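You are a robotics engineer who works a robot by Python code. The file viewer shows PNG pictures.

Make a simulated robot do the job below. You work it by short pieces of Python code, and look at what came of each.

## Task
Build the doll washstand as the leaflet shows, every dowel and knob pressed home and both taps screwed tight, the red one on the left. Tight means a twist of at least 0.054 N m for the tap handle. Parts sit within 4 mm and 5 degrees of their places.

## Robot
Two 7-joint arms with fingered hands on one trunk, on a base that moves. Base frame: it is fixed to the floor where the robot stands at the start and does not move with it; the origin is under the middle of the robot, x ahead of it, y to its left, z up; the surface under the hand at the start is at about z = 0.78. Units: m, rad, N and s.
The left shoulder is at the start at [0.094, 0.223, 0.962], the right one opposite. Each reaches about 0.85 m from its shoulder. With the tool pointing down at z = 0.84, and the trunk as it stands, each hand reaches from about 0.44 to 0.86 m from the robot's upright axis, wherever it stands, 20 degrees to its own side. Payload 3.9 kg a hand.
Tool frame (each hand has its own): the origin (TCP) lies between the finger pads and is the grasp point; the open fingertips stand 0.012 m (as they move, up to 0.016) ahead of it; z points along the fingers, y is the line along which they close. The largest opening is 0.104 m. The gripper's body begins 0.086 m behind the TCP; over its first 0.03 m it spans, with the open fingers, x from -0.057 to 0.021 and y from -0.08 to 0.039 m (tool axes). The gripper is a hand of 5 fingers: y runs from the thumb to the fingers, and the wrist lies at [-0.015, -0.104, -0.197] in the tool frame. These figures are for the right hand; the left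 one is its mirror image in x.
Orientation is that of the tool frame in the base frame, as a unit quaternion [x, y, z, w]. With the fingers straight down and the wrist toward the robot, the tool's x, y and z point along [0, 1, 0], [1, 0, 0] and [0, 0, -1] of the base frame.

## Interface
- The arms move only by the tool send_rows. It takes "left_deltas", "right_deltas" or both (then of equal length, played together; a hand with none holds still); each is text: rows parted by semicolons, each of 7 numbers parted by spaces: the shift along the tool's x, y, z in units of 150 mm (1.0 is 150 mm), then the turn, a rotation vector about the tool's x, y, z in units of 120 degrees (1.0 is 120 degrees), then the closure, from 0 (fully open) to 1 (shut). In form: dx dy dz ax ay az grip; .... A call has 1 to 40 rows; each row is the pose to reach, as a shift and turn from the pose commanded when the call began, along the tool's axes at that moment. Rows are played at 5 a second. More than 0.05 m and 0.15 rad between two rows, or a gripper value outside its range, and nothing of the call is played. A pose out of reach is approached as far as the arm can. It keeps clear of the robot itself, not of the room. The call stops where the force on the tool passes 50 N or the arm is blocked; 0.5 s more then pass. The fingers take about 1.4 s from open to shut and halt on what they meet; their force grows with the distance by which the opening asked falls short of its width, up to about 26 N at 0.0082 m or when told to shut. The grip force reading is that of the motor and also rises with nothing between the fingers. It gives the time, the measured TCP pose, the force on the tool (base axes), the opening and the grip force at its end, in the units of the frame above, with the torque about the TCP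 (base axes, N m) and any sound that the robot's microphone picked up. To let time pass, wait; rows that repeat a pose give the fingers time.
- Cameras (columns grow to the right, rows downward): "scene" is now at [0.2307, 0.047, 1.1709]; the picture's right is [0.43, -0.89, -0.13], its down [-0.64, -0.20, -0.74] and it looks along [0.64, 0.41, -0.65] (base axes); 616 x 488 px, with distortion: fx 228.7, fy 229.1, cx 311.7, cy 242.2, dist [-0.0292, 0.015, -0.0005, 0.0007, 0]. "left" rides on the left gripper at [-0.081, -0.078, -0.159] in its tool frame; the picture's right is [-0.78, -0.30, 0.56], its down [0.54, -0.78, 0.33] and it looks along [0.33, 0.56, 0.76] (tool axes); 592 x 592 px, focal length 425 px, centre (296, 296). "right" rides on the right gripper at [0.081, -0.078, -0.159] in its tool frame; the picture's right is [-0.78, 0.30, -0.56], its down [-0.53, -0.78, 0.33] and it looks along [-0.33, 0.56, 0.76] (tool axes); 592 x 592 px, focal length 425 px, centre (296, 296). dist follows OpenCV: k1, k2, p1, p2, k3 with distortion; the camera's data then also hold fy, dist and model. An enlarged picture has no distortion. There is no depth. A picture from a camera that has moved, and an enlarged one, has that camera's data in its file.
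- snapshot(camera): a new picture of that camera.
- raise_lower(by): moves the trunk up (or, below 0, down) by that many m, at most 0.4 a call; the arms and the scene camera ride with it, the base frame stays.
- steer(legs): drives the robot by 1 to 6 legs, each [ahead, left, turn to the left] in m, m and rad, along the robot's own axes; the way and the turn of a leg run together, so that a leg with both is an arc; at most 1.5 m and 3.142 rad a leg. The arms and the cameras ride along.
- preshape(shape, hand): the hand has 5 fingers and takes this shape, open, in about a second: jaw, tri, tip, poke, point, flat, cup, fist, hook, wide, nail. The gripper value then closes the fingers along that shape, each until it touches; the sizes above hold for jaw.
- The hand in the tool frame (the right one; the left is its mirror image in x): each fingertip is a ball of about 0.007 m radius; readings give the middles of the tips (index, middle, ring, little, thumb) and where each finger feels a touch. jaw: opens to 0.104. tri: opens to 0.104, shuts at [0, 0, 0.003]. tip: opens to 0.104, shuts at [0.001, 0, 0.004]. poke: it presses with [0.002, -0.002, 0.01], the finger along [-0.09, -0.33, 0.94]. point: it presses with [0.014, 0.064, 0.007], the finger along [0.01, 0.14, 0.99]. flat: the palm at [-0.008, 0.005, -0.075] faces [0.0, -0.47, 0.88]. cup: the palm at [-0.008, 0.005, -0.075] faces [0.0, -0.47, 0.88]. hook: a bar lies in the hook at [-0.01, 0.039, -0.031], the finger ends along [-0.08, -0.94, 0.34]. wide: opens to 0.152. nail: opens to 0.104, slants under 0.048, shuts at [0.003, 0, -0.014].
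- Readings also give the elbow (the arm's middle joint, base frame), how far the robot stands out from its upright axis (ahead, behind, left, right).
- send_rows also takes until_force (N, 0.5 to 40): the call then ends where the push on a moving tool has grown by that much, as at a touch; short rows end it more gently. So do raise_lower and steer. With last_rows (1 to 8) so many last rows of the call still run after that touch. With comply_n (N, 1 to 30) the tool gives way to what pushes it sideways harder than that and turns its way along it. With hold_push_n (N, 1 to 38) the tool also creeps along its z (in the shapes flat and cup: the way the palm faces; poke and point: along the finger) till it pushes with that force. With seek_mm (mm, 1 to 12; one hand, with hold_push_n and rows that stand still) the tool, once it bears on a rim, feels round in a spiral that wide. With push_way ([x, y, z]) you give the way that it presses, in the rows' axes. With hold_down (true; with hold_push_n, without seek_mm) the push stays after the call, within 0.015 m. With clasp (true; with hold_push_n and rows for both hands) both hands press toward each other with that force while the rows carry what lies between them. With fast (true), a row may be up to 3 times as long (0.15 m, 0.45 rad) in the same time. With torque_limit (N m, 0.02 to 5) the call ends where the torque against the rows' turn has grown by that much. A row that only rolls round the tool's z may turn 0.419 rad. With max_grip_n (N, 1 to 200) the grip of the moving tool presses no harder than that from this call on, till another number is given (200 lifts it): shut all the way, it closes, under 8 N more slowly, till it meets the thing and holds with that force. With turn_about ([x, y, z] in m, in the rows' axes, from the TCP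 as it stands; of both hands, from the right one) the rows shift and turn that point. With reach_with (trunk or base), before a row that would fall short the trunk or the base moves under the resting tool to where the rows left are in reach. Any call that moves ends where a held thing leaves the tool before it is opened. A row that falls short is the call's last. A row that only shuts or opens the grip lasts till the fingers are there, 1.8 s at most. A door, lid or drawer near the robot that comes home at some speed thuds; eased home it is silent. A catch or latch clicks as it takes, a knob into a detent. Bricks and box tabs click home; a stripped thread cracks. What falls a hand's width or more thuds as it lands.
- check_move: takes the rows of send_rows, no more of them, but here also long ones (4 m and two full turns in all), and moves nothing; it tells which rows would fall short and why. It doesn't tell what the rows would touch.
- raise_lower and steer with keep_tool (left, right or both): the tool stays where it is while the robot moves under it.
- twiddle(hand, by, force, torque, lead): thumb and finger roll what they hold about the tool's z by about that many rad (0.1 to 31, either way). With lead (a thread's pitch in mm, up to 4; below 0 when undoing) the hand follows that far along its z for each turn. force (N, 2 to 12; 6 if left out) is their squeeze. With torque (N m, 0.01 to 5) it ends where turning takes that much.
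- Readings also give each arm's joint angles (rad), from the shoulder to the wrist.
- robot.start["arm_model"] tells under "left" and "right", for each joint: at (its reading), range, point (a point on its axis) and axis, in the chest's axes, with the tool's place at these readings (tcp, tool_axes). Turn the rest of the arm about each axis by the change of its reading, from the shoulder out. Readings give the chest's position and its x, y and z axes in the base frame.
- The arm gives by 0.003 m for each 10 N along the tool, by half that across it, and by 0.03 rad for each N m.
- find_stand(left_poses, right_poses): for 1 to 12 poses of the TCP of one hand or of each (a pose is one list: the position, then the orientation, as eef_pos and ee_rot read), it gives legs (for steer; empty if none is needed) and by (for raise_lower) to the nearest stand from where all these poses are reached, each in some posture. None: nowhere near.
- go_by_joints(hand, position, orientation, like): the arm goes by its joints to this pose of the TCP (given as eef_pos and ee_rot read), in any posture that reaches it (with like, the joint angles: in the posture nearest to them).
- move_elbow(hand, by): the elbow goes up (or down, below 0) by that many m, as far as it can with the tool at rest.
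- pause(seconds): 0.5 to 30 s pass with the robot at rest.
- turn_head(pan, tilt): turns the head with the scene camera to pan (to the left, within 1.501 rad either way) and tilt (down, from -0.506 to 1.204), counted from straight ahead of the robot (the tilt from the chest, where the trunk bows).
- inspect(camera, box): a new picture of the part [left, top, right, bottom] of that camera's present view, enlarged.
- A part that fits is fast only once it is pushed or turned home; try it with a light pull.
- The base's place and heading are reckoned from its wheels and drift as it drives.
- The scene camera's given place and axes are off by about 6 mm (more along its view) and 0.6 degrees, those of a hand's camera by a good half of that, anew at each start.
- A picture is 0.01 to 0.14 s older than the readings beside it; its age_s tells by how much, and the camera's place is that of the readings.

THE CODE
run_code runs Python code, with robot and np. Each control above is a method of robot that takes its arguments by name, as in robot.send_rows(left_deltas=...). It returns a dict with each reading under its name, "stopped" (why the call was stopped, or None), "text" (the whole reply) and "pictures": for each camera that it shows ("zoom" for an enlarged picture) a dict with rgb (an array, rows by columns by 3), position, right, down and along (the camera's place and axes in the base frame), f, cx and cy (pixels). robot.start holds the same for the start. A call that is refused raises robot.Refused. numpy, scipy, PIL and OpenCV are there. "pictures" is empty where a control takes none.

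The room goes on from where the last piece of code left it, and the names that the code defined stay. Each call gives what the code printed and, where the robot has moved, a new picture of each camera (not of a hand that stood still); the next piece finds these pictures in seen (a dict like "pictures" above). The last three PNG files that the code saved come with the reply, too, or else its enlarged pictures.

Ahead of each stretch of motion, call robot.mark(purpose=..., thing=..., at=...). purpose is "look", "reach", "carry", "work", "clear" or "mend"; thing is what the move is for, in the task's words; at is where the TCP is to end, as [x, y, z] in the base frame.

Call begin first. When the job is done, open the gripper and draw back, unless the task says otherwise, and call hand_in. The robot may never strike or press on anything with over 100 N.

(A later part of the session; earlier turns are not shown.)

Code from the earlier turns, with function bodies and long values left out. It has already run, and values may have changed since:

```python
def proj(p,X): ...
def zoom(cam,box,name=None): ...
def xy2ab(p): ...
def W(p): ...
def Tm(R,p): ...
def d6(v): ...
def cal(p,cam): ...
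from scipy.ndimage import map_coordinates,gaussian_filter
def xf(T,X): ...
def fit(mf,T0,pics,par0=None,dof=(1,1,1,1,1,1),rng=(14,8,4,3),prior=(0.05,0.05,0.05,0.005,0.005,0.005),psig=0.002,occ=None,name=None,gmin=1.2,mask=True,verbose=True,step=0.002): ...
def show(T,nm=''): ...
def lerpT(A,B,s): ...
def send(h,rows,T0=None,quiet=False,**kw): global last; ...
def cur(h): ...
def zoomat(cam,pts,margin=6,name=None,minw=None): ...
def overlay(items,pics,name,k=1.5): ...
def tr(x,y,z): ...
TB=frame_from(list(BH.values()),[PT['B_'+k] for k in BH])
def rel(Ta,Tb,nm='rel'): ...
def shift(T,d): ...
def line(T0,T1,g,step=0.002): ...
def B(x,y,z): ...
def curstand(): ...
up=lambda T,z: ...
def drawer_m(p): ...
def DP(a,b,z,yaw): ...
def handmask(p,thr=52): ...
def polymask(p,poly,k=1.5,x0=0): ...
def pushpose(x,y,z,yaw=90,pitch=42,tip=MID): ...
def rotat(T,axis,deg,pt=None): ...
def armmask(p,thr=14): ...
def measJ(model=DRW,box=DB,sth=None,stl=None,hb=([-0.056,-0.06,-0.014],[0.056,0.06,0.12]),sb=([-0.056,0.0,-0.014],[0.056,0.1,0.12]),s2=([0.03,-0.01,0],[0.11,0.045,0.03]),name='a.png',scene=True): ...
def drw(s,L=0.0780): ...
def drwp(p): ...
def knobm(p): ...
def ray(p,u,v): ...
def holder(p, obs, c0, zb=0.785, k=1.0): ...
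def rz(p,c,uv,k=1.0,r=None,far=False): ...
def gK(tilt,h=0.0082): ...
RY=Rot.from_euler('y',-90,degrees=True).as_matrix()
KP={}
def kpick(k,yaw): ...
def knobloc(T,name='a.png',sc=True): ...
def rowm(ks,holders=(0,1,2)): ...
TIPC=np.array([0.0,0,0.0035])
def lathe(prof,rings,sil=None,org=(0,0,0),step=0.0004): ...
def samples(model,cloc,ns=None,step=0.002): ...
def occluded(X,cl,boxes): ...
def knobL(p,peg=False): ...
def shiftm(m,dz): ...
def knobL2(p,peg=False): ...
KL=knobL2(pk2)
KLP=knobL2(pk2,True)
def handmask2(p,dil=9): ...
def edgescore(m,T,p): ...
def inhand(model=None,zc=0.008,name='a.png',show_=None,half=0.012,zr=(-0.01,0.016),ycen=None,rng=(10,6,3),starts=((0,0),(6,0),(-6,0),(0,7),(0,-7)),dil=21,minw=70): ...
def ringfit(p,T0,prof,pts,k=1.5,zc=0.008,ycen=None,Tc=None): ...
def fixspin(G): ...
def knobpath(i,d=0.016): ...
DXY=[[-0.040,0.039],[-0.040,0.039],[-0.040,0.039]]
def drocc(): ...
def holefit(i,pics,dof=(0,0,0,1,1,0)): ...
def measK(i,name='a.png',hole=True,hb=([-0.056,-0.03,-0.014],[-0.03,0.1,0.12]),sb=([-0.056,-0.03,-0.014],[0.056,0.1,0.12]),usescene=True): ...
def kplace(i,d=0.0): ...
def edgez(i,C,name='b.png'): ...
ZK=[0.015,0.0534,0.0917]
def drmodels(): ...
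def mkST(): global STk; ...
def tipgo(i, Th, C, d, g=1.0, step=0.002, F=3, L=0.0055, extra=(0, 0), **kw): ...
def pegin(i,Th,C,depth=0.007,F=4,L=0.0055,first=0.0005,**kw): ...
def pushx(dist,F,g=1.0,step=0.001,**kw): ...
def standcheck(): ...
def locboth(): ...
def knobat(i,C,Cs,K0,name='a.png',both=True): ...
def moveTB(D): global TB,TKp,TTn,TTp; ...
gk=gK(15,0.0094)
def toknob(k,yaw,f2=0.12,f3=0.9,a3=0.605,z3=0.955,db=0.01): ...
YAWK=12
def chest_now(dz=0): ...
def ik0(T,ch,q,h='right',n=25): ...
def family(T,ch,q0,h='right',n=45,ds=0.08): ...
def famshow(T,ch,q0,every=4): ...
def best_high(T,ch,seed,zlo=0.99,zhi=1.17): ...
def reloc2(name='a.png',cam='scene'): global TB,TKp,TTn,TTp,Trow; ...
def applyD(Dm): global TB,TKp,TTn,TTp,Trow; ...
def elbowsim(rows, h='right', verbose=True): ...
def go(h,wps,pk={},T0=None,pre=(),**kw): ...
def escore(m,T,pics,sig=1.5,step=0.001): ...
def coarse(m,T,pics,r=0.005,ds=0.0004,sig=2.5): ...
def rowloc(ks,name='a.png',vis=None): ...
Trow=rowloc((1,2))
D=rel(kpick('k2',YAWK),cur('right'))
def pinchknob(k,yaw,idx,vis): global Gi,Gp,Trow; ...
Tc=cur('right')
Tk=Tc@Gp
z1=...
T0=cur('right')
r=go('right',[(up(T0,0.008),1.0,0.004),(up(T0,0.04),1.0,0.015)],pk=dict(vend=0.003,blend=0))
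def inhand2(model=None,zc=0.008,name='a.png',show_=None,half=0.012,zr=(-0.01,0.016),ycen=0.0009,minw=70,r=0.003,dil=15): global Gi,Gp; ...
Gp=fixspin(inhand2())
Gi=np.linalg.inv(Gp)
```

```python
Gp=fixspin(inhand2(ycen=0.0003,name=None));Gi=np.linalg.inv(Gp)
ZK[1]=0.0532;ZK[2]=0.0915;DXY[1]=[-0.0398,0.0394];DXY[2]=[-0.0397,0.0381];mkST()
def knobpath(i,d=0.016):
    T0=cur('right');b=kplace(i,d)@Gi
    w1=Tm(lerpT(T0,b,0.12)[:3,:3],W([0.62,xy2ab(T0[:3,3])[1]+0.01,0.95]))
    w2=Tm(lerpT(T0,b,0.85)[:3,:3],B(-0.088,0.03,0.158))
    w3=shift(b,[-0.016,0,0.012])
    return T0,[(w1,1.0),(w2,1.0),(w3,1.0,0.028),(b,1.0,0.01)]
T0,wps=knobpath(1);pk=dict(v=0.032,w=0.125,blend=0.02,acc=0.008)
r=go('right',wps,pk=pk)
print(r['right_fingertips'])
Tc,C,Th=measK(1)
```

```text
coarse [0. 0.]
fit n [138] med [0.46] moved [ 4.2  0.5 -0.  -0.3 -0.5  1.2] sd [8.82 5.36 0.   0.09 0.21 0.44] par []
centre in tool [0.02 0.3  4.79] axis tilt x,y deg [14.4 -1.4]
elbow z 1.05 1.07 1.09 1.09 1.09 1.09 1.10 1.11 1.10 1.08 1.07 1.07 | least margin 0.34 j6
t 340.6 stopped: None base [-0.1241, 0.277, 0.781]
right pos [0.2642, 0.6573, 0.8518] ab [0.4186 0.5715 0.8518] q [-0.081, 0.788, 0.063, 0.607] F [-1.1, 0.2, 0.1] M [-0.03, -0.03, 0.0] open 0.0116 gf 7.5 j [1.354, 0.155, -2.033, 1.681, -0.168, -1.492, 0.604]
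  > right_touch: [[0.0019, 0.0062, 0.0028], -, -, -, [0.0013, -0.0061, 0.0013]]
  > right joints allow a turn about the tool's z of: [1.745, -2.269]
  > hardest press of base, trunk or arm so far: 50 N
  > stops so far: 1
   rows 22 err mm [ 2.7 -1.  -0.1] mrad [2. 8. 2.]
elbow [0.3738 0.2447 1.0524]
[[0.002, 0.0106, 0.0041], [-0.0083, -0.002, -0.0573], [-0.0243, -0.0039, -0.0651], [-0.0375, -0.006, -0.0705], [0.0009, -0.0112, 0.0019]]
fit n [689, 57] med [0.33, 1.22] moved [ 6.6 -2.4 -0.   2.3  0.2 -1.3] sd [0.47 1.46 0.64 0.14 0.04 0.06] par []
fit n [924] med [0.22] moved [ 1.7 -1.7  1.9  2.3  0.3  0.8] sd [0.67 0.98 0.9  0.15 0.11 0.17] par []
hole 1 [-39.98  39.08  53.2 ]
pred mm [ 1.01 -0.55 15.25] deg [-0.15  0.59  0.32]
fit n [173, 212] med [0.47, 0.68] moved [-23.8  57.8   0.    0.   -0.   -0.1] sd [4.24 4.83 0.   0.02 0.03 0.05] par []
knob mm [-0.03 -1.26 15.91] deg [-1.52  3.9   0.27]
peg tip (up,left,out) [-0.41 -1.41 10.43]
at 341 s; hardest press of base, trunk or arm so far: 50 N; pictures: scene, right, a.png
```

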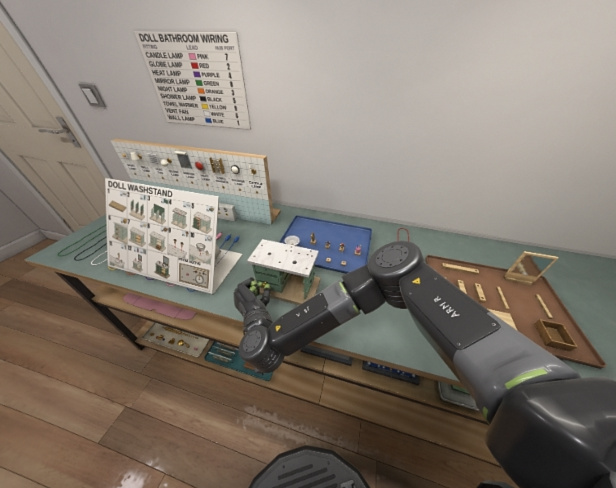

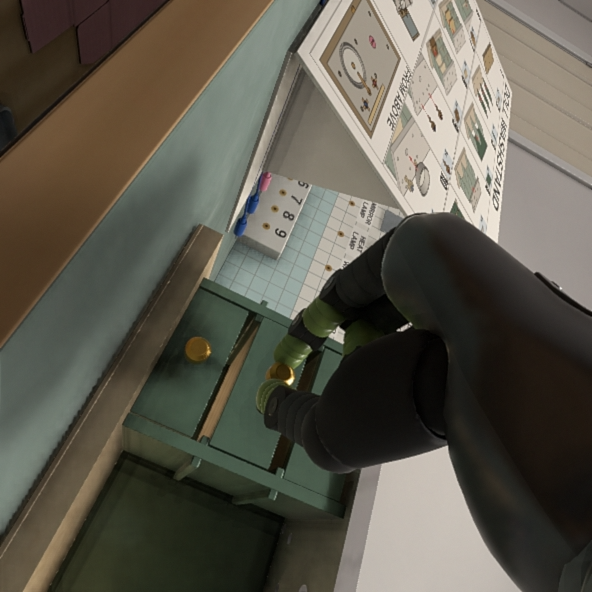

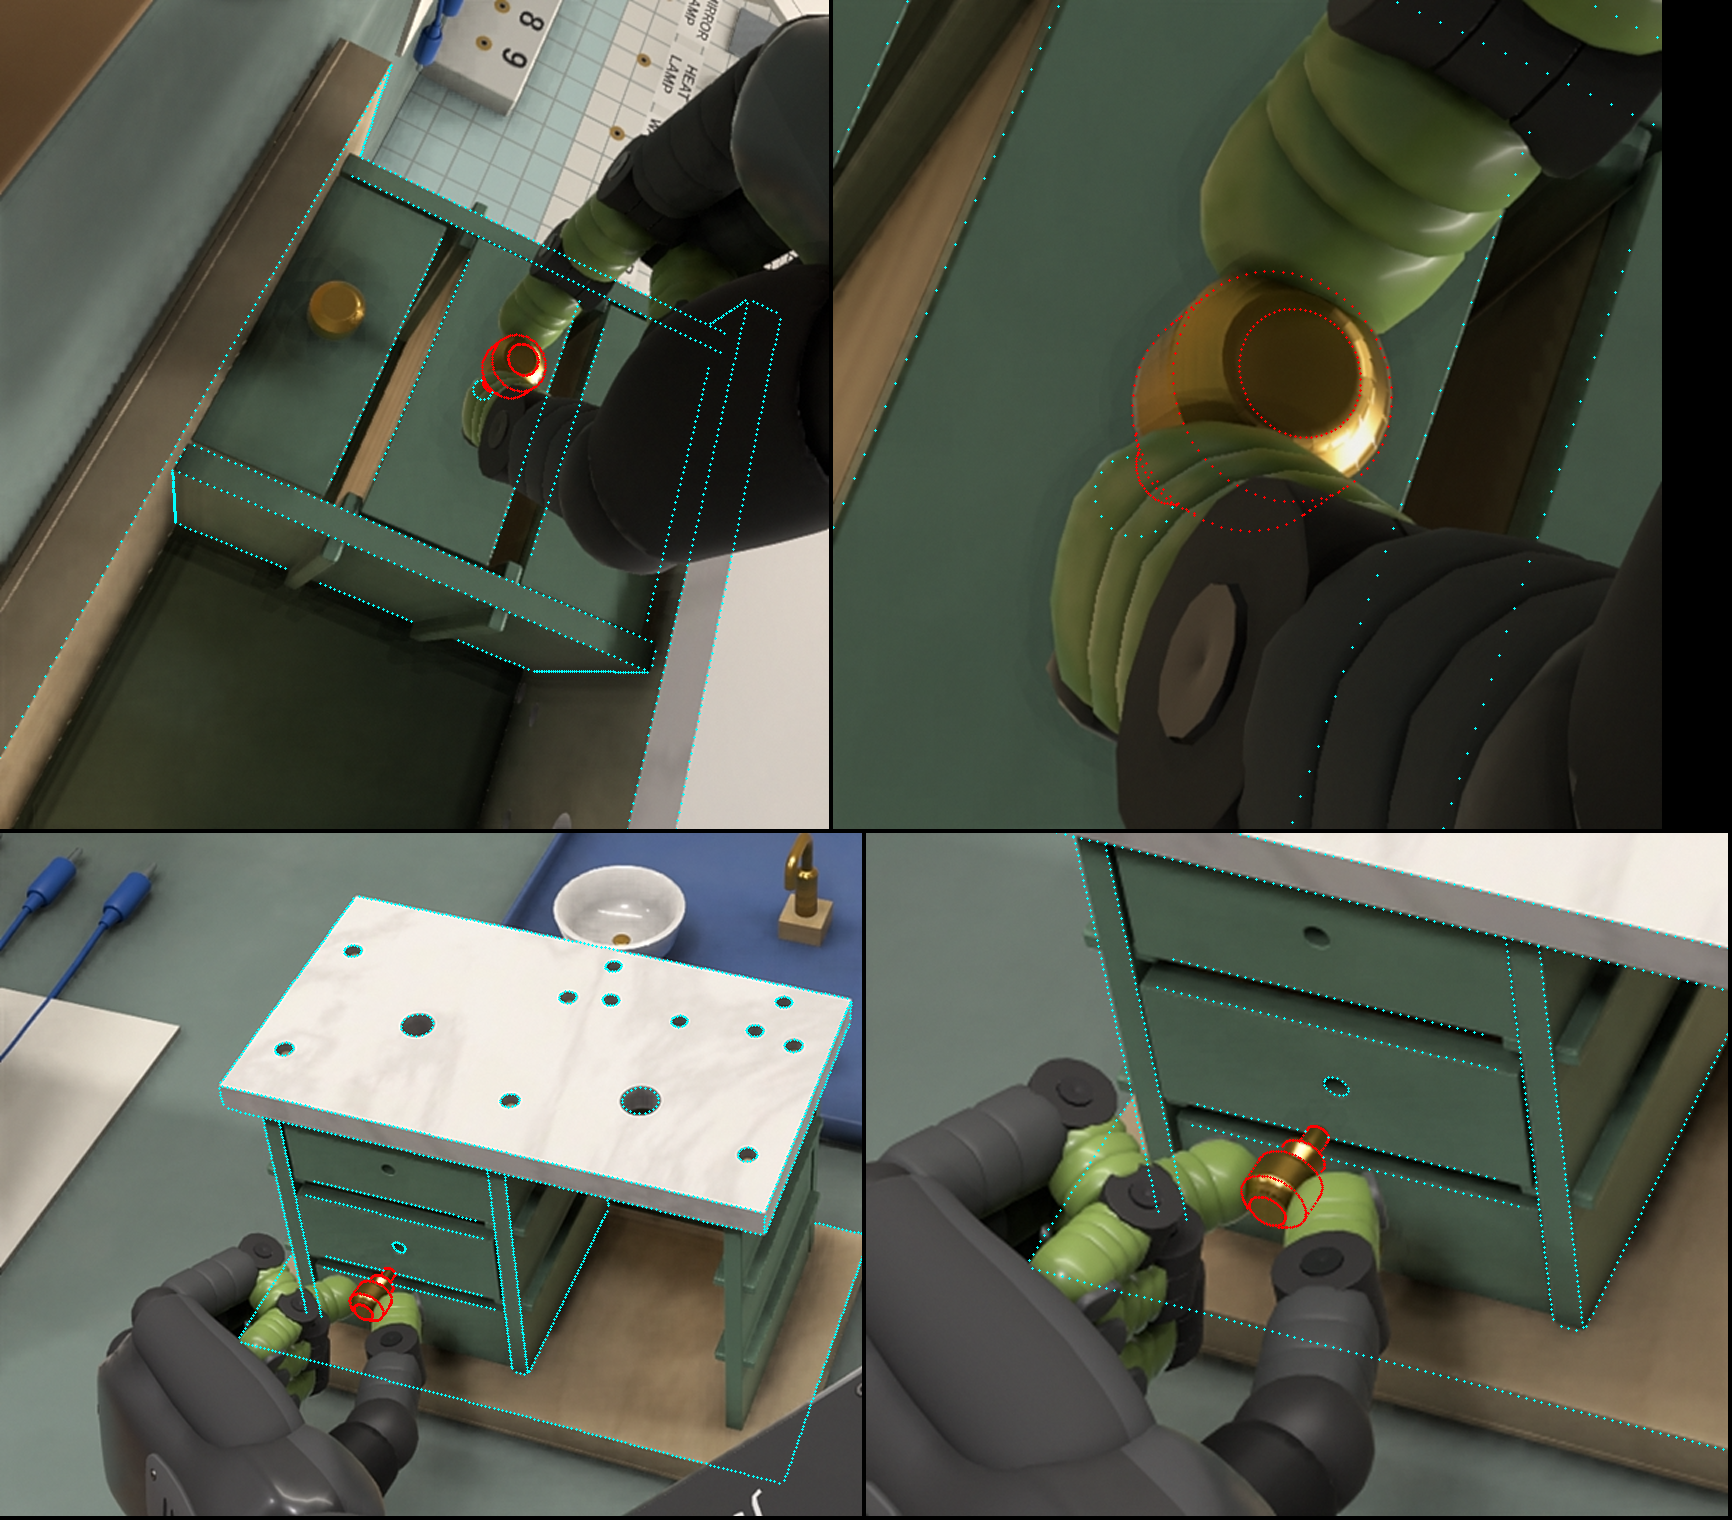

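```python
Gp=fixspin(np.linalg.inv(C@Tc)@Th);Gi=np.linalg.inv(Gp)
T0=C@cur('right');T1=kplace(1,0.0078)@d6(np.radians([-0.4,1.0,0,0,0,0]))@Gi
r=send('right',line(T0,T1,1.0,0.003),T0,until_force=3);print(xy2ab(r['right_elbow']))
Tc,C,Th=measK(1)
```

```text
t 341.6 stopped: None base [-0.1241, 0.277, 0.781]
right pos [0.2705, 0.6608, 0.8504] ab [0.4256 0.5733 0.8504] q [-0.087, 0.771, 0.074, 0.626] F [0.0, 0.4, 0.5] M [-0.03, 0.0, -0.03] open 0.0116 gf 8.1 j [1.332, 0.168, -2.04, 1.655, -0.244, -1.471, 0.588]
  > right_touch: [[0.0017, 0.0054, 0.0028], -, -, -, [0.002, -0.0063, 0.0016]]
  > right joints allow a turn about the tool's z of: [1.745, -2.443]
  > hardest press of base, trunk or arm so far: 50 N
  > stops so far: 1
[0.3726 0.2416 1.0486]
fit n [673, 67] med [0.31, 1.57] moved [ 5.8 -0.4 -0.4  2.   0.5 -1. ] sd [0.44 0.96 0.8  0.11 0.04 0.05] par []
fit n [884] med [0.21] moved [ 1.8 -0.5  1.7  2.3  0.3  0.6] sd [0.65 0.98 0.82 0.15 0.11 0.16] par []
hole 1 [-40.1   38.99  53.2 ]
pred mm [-0.4   0.57  8.27] deg [-0.21  0.74  0.08]
fit n [170, 202] med [0.53, 0.84] moved [-3.5 12.4 -0.   0.  -0.   0. ] sd [3.93 3.64 0.   0.02 0.03 0.05] par []
knob mm [-0.54  0.52  8.35] deg [-0.41  1.45  0.07]
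peg tip (up,left,out) [-0.68  0.48  2.85]
at 342 s; hardest press of base, trunk or arm so far: 50 N; pictures: scene, right, a.png
```

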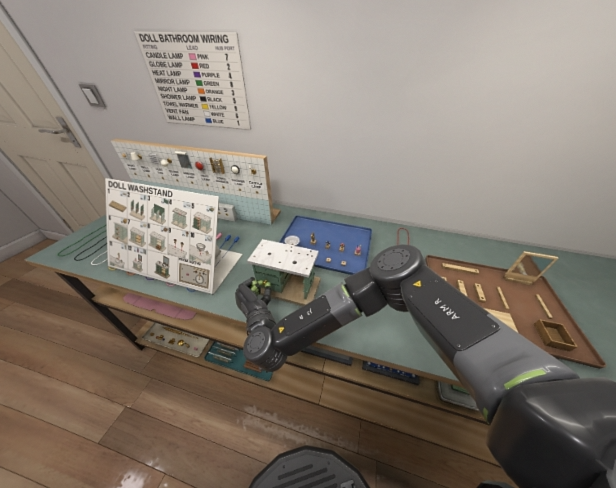

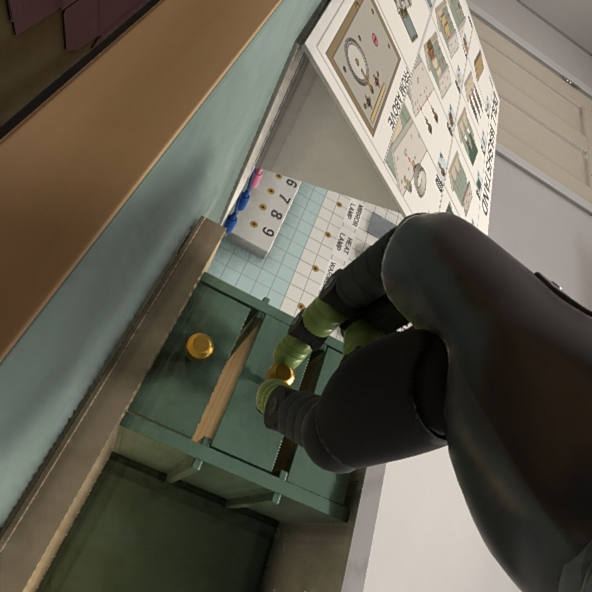

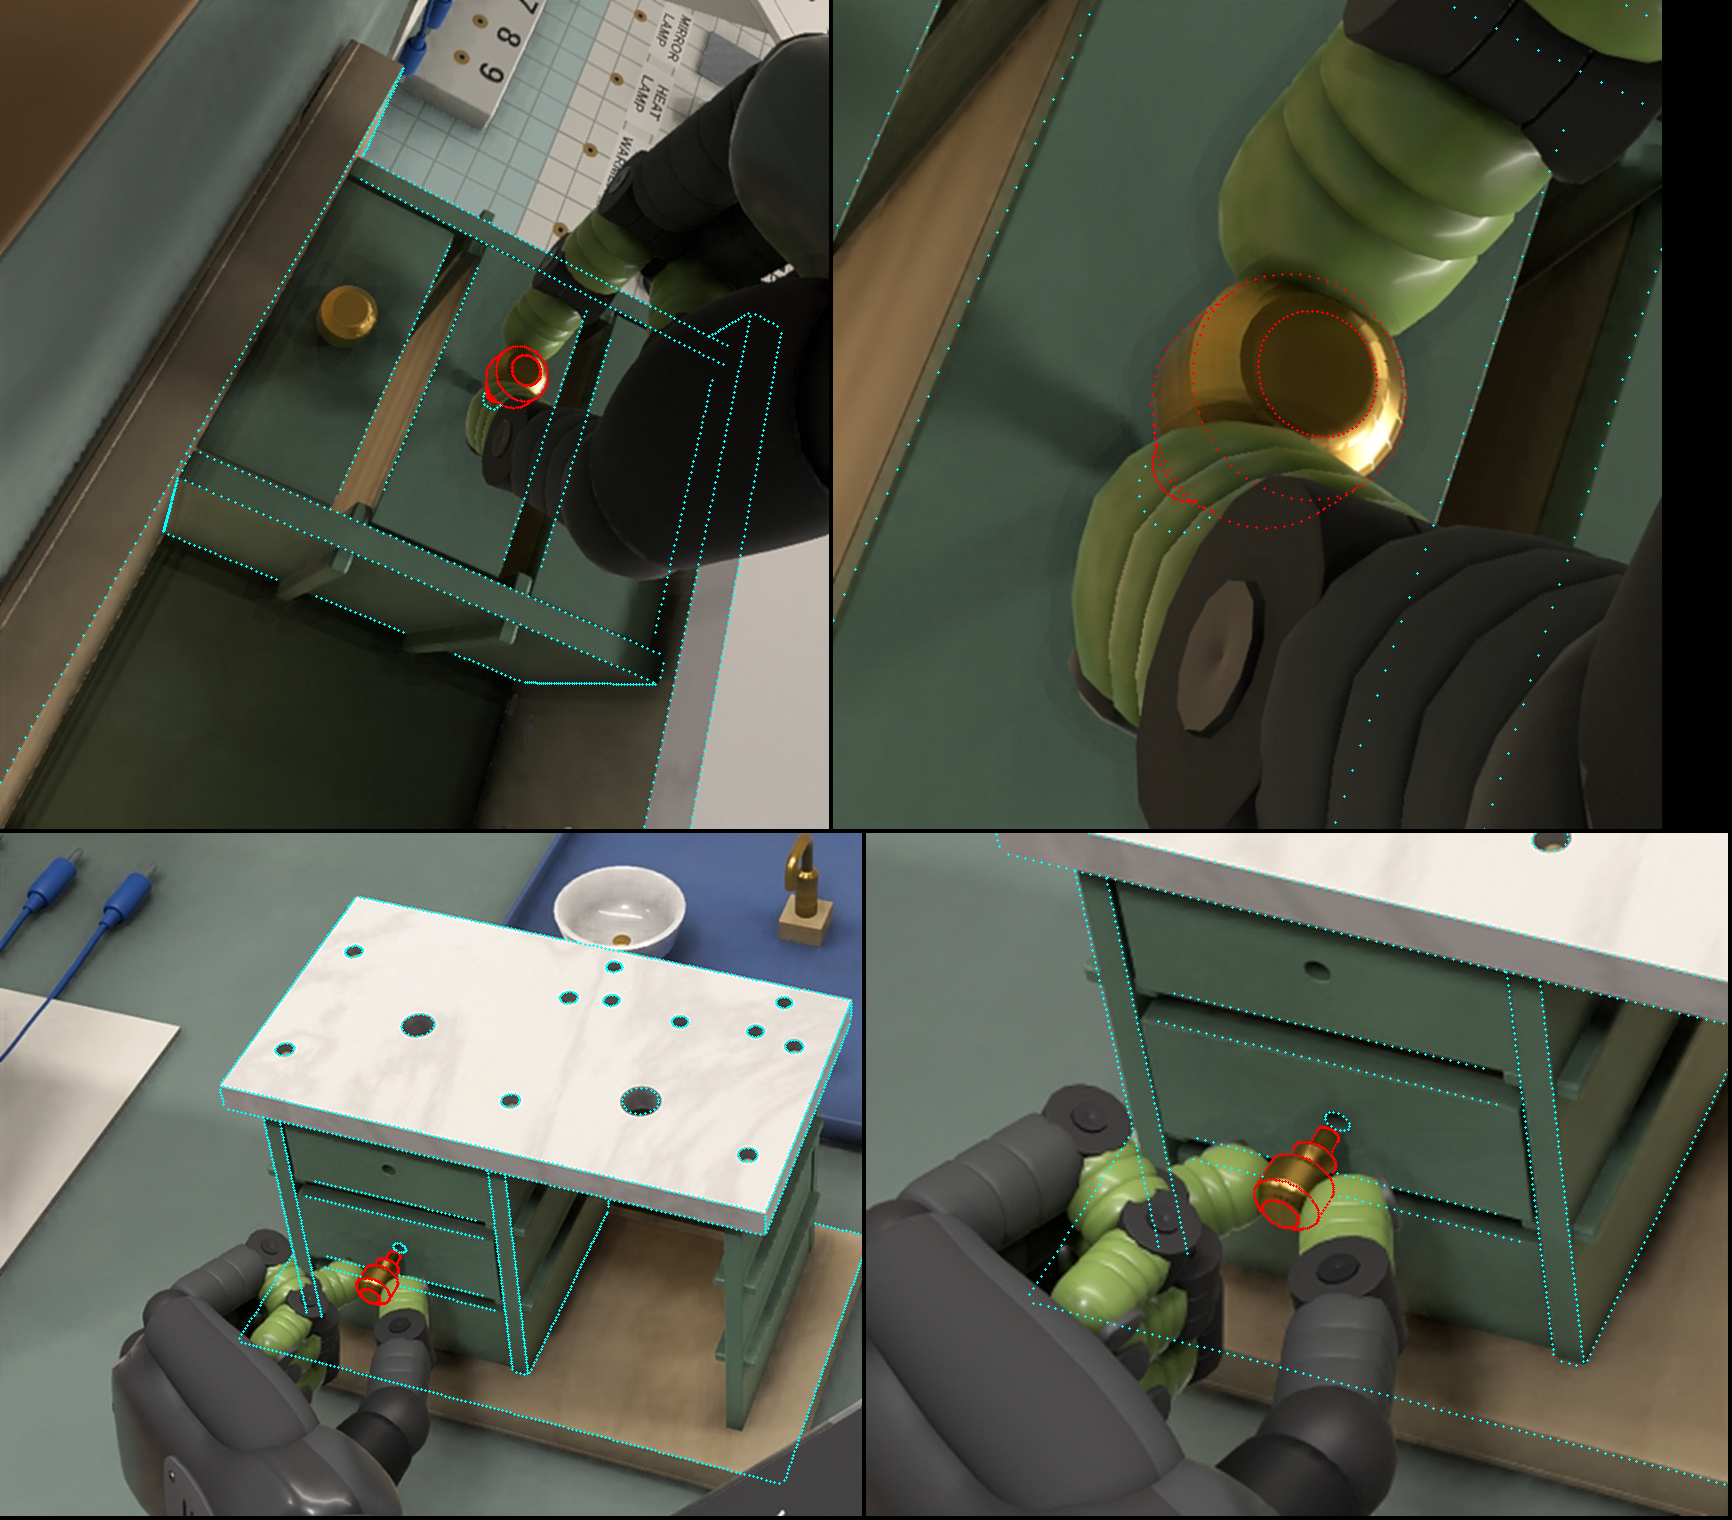

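```python
ZK[1]=0.0531
r=tipgo(1,Th,C,0.0013,step=0.001,quiet=True)
Tc,C,Th=measK(1,hole=False,name='b.png')
e=xf(np.linalg.inv(kplace(1))@Th,np.array([[0,0,-0.0055]]))[0]
if np.hypot(e[0],e[1])<0.0007:
    robot.mark(purpose='work',thing='second knob',at=list(map(float,(kplace(1)@Gi)[:3,3])))
    r=pegin(1,Th,C,depth=0.009,F=4.5);print(r['right_fingertips'])
    Gp=np.linalg.inv(C@Tc)@Th
    Tc,C,Th=measK(1,hole=False)
```

```text
fit n [656, 62] med [0.28, 0.23] moved [ 5.  -2.1 -1.1  1.5 -1.   0.3] sd [0.41 1.15 0.9  0.12 0.04 0.05] par []
fit n [848] med [0.2] moved [ 1.9 -0.5  2.   2.1  0.3  0.5] sd [0.68 0.98 0.85 0.16 0.11 0.17] par []
pred mm [0.14 0.43 6.56] deg [-0.13  0.76 -0.05]
fit n [168, 210] med [0.56, 0.93] moved [-6.1  9.9  0.   0.  -0.   0. ] sd [3.55 4.46 0.   0.02 0.03 0.05] par []
knob mm [0.09 0.38 6.41] deg [-0.48  1.33 -0.05]
peg tip (up,left,out) [-0.04  0.33  0.91]
t 344.8 stopped: None base [-0.1241, 0.277, 0.781]
right pos [0.2817, 0.6624, 0.8516] ab [0.4368 0.5721 0.8516] q [-0.088, 0.771, 0.075, 0.626] F [-2.3, 0.0, 1.1] M [0.05, 0.0, 0.02] open 0.0104 gf 8.1 j [1.339, 0.187, -2.037, 1.642, -0.248, -1.44, 0.592]
  > right_touch: [[0.0019, 0.0057, 0.0038], -, -, -, [0.0006, -0.006, 0.003]]
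  > right joints allow a turn about the tool's z of: [1.745, -2.443]
  > heard: snap
  > hardest press of base, trunk or arm so far: 50 N
  > stops so far: 1
[[0.0022, 0.0101, 0.0031], [-0.0083, -0.002, -0.0573], [-0.0243, -0.0039, -0.0651], [-0.0375, -0.006, -0.0705], [0.0006, -0.012, 0.0028]]
fit n [649, 44] med [0.29, 2.64] moved [ 4.9 -5.7 -0.5  2.1 -1.4  0.1] sd [0.5  1.28 0.9  0.13 0.05 0.06] par []
fit n [735] med [0.17] moved [ 1.1 -1.   0.9  2.1  0.4  0.6] sd [0.68 1.21 0.87 0.17 0.12 0.17] par []
pred mm [ 0.4  -0.34 -2.5 ] deg [-0.5   1.56 -0.11]
fit n [147, 182] med [0.46, 0.81] moved [ 16.8 -24.9  -0.   -0.   -0.1  -0. ] sd [5.75 5.99 0.   0.02 0.03 0.05] par []
knob mm [ 0.48 -0.53 -2.36] deg [ 0.46  0.13 -0.11]
peg tip (up,left,out) [ 0.47 -0.48 -7.86]
at 345 s; hardest press of base, trunk or arm so far: 50 N; pictures: scene, right, b.png, a.png
```

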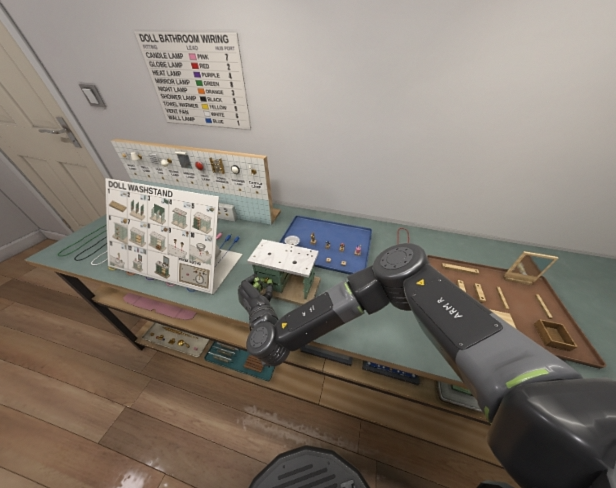

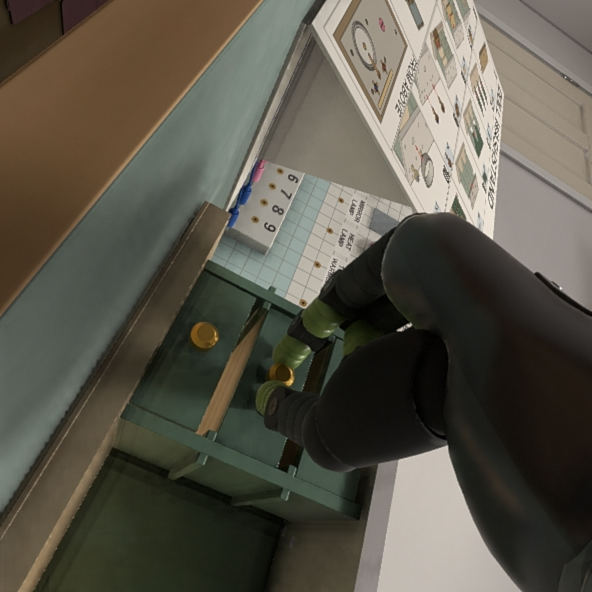

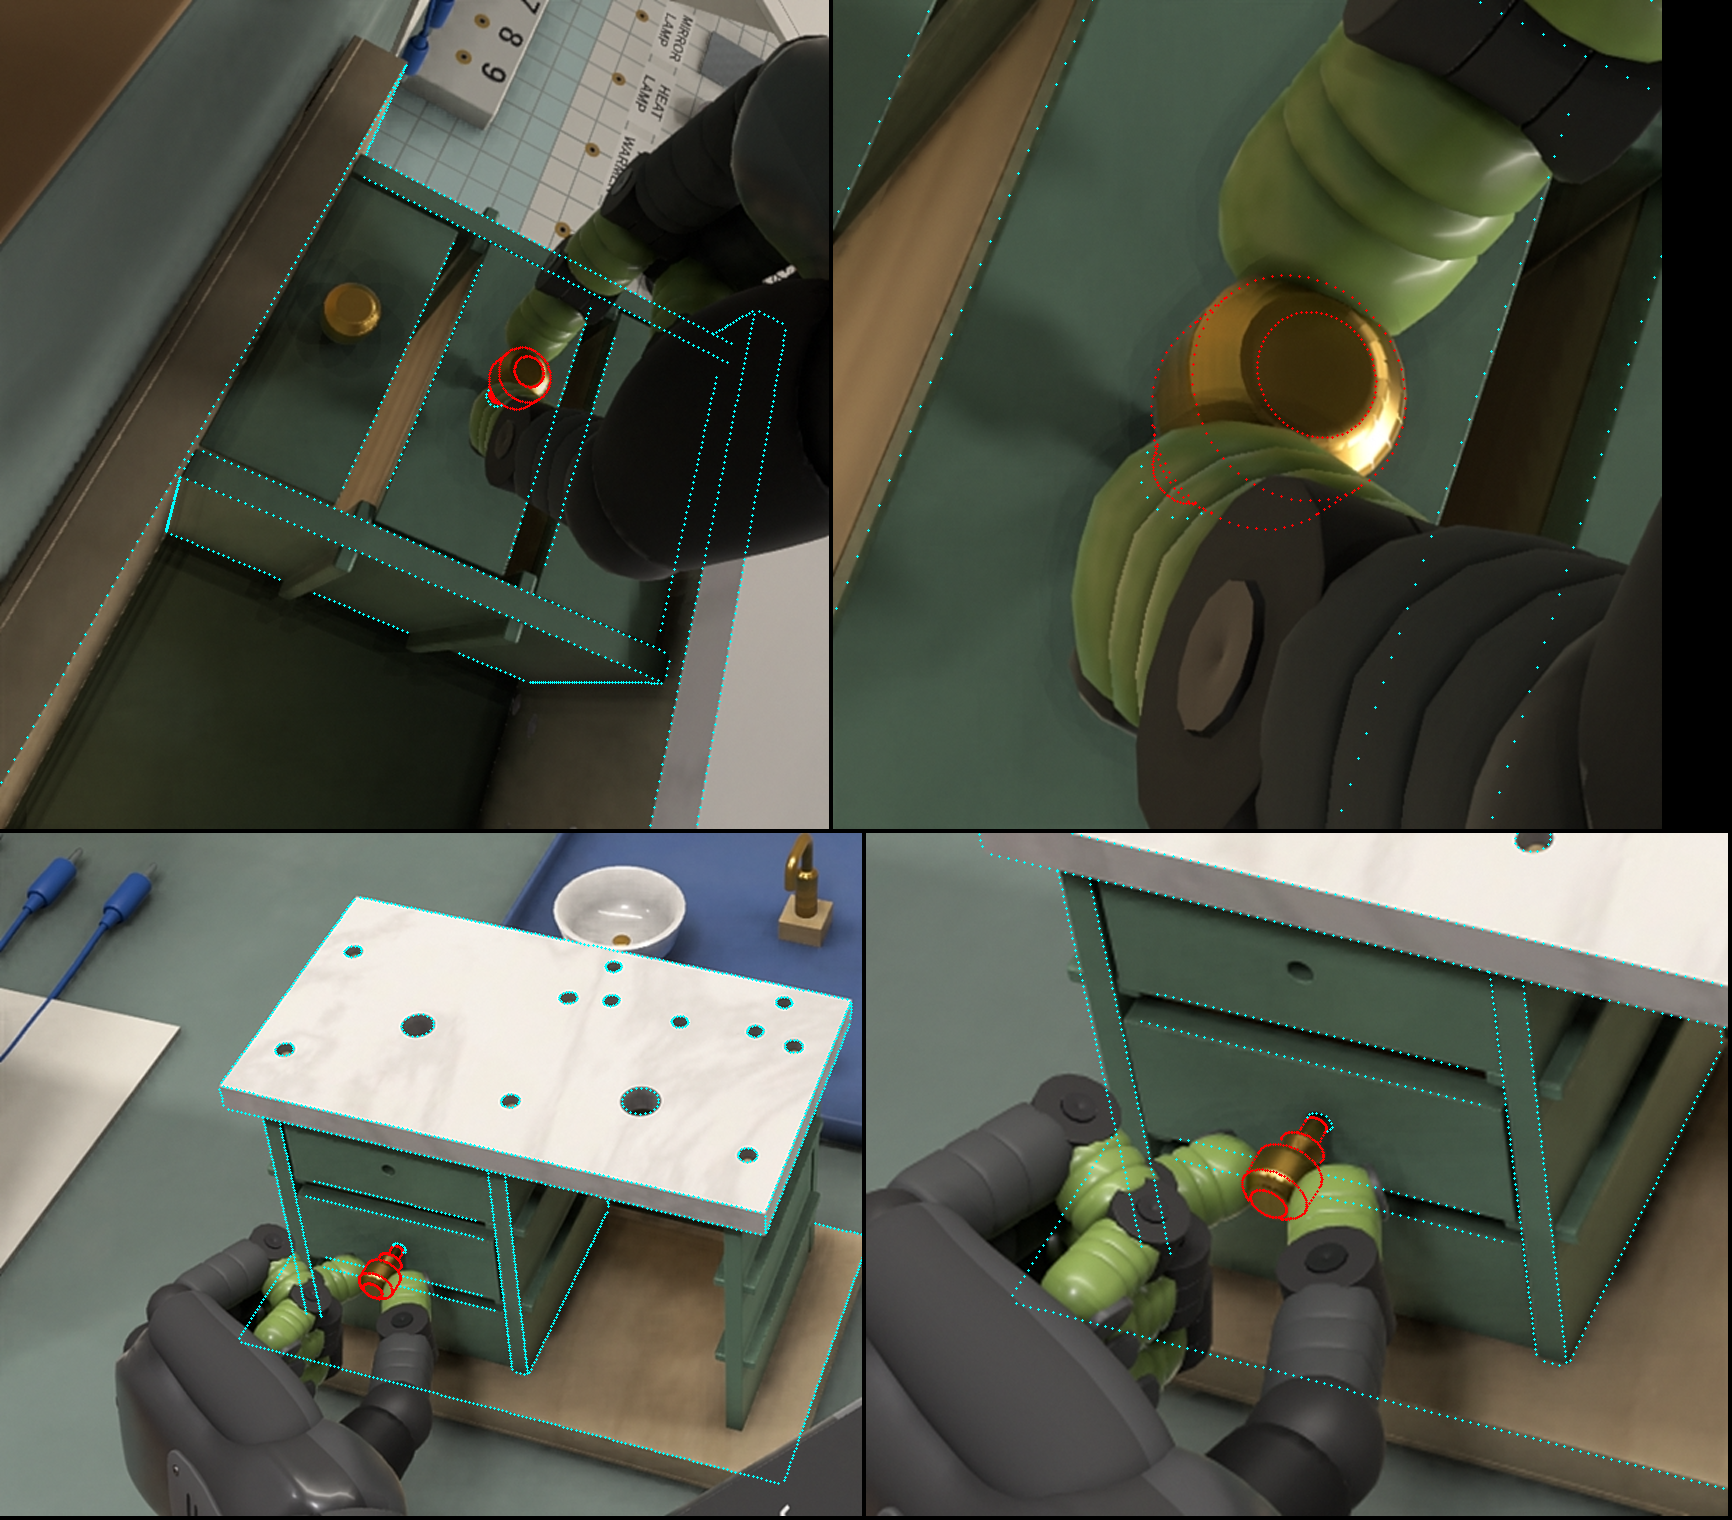

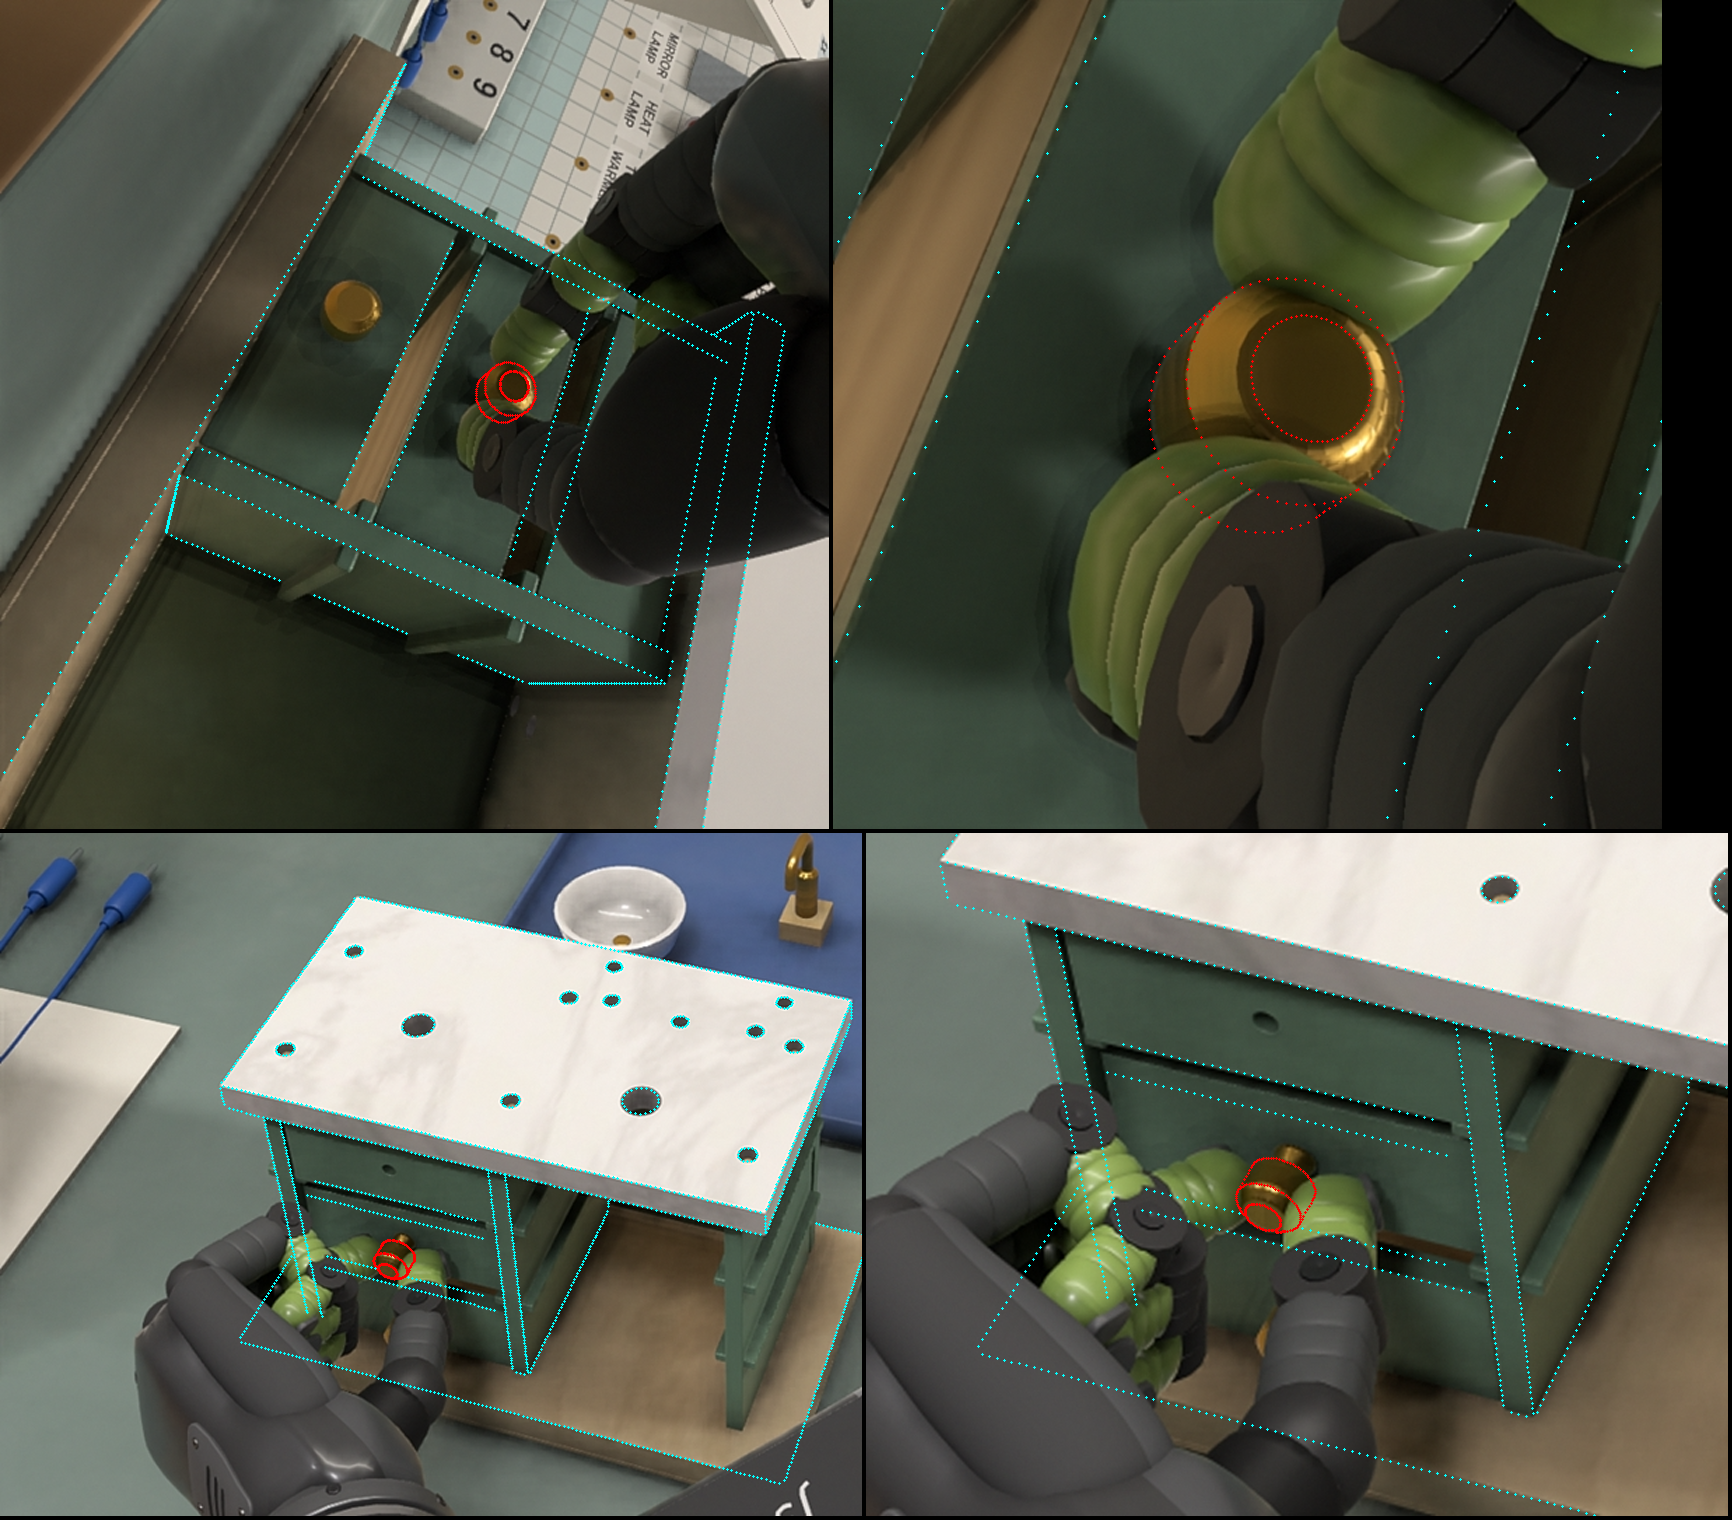

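```python
T0=cur('right');T1=T0.copy();T1[:3,3]-=TB[:3,0]*0.003
r=send('right',line(T0,T1,1.0,0.0015),T0)
C,Cs=locboth();Kt=knobat(1,C,Cs,TB@Tm(RY,[-0.0393,0.039,ZK[1]]))
```

```text
t 345.7 stopped: None base [-0.1241, 0.277, 0.781]
right pos [0.2797, 0.6625, 0.8501] ab [0.4349 0.5727 0.8501] q [-0.087, 0.771, 0.074, 0.627] F [-0.9, 1.2, 1.4] M [0.0, -0.01, 0.0] open 0.0101 gf 8.4 j [1.335, 0.183, -2.037, 1.642, -0.248, -1.445, 0.592]
  > right_touch: [[0.0026, 0.0049, 0.0042], -, -, -, [0.001, -0.0061, 0.0031]]
  > right joints allow a turn about the tool's z of: [1.745, -2.443]
  > hardest press of base, trunk or arm so far: 50 N
  > stops so far: 1
fit n [651] med [0.29] moved [ 4.1 -0.1  1.4  0.9  0.2 -1.1] sd [0.49 0.8  0.91 0.1  0.04 0.04] par []
fit n [763] med [0.18] moved [ 1.7 -0.9  1.5  2.2  0.3  0.7] sd [0.81 1.31 1.   0.18 0.14 0.19] par []
fit n [155, 161] med [0.38, 0.97] moved [ 8.1 -3.8  0.   0.  -0.  -0. ] sd [7.55 1.73 0.   0.   0.08 0.05] par []
seat [-37.64  38.2   53.1 ] top [-50.64  38.09  53.05]
drawer face x -36.75
at 346 s; hardest press of base, trunk or arm so far: 50 N; pictures: scene, a.png
```

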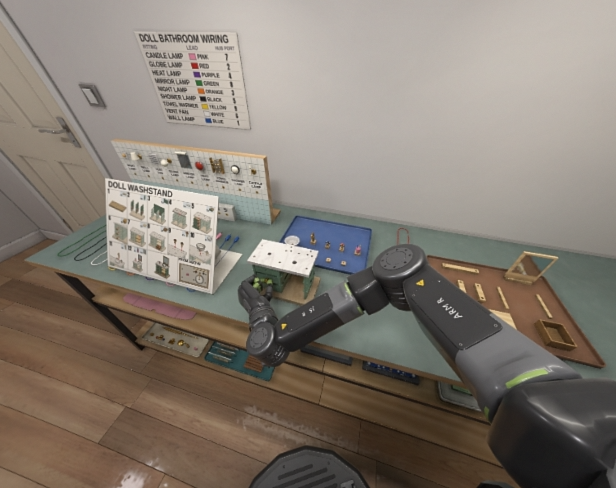

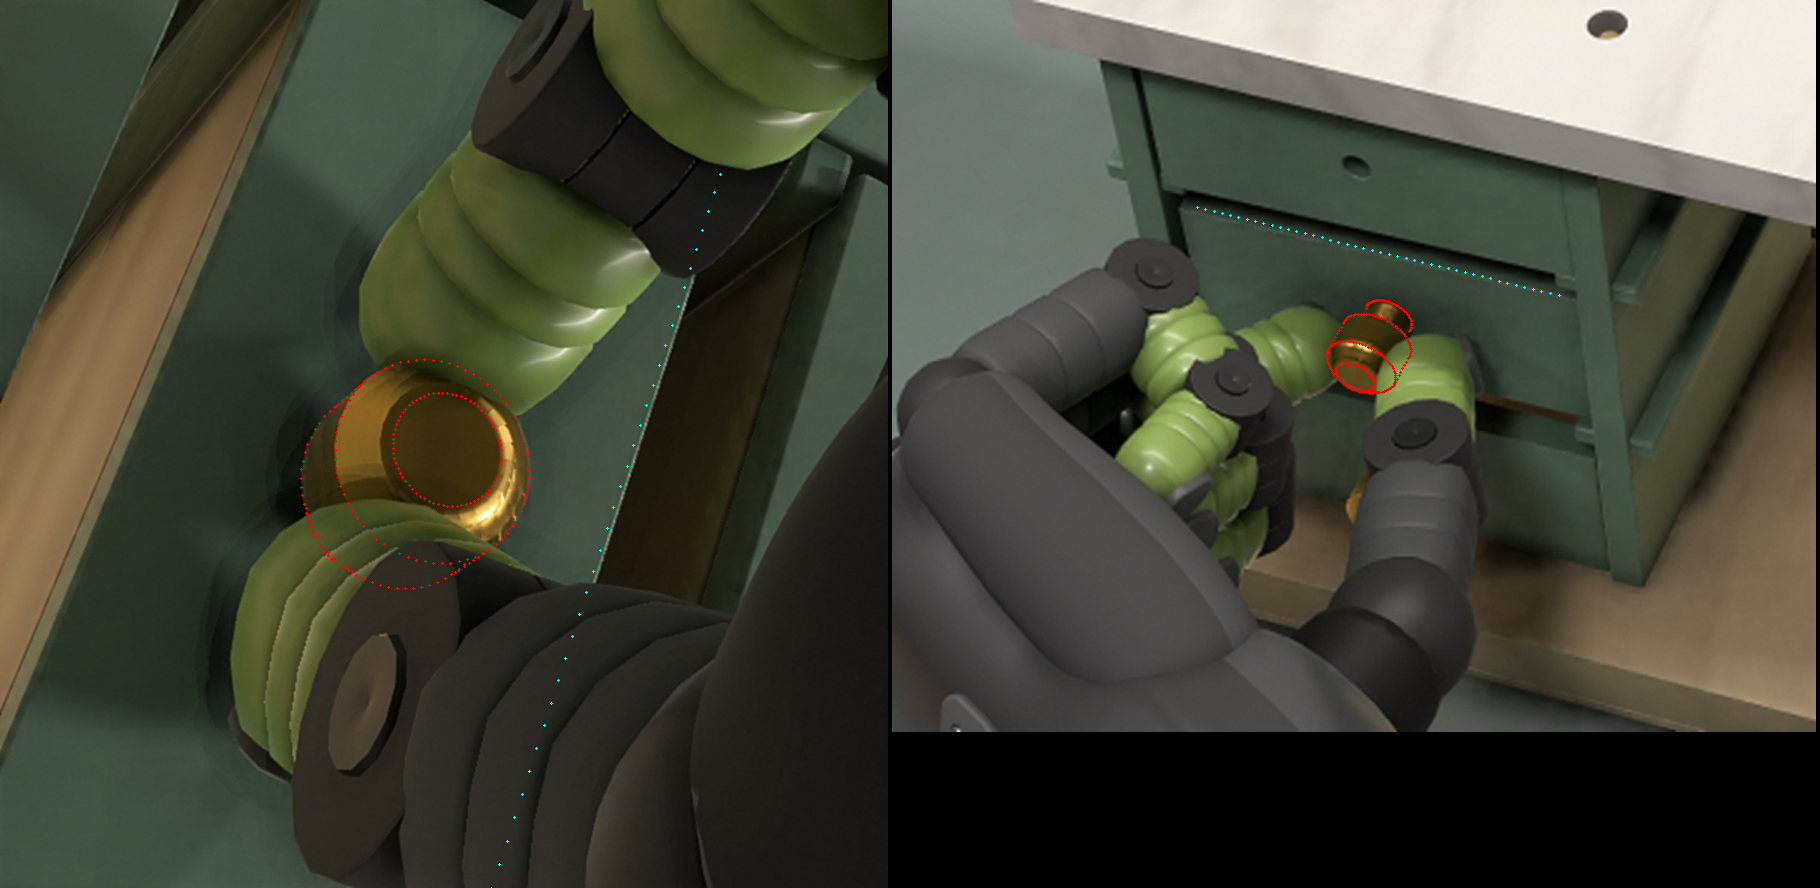

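```python
T0=cur('right');T1=T0.copy();T1[:3,3]+=TB[:3,:3]@[-0.0028,0.0004,0]
r=send('right',line(T0,T1,1.0,0.0015),T0)
C,Cs=locboth();Kt=knobat(1,C,Cs,TB@Tm(RY,[-0.0398,0.0385,ZK[1]]))
```

```text
t 346.4 stopped: None base [-0.1241, 0.277, 0.781]
right pos [0.2775, 0.6619, 0.8495] ab [0.4326 0.5727 0.8495] q [-0.087, 0.771, 0.074, 0.626] F [0.6, 0.5, -0.5] M [0.02, -0.01, 0.0] open 0.0101 gf 8.0 j [1.332, 0.18, -2.035, 1.648, -0.248, -1.452, 0.588]
  > right_touch: [[0.0015, 0.0048, 0.0031], -, -, -, [0.0011, -0.006, 0.0025]]
  > right joints allow a turn about the tool's z of: [1.745, -2.443]
  > hardest press of base, trunk or arm so far: 50 N
  > stops so far: 1
fit n [672] med [0.3] moved [ 4.6 -0.2 -1.4  0.3  1.   0.3] sd [0.46 0.78 0.88 0.1  0.04 0.04] par []
fit n [831] med [0.19] moved [ 2.3 -0.3  1.7  2.3  0.4  0.5] sd [0.75 0.88 0.91 0.17 0.13 0.18] par []
fit n [161, 159] med [0.47, 0.88] moved [17.3  8.3  0.   0.   0.2 -0.1] sd [8.57 2.   0.   0.   0.09 0.05] par []
seat [-40.32  38.56  53.1 ] top [-53.32  38.33  53.21]
drawer face x -39.16
at 346 s; hardest press of base, trunk or arm so far: 50 N; pictures: scene, a.png
```

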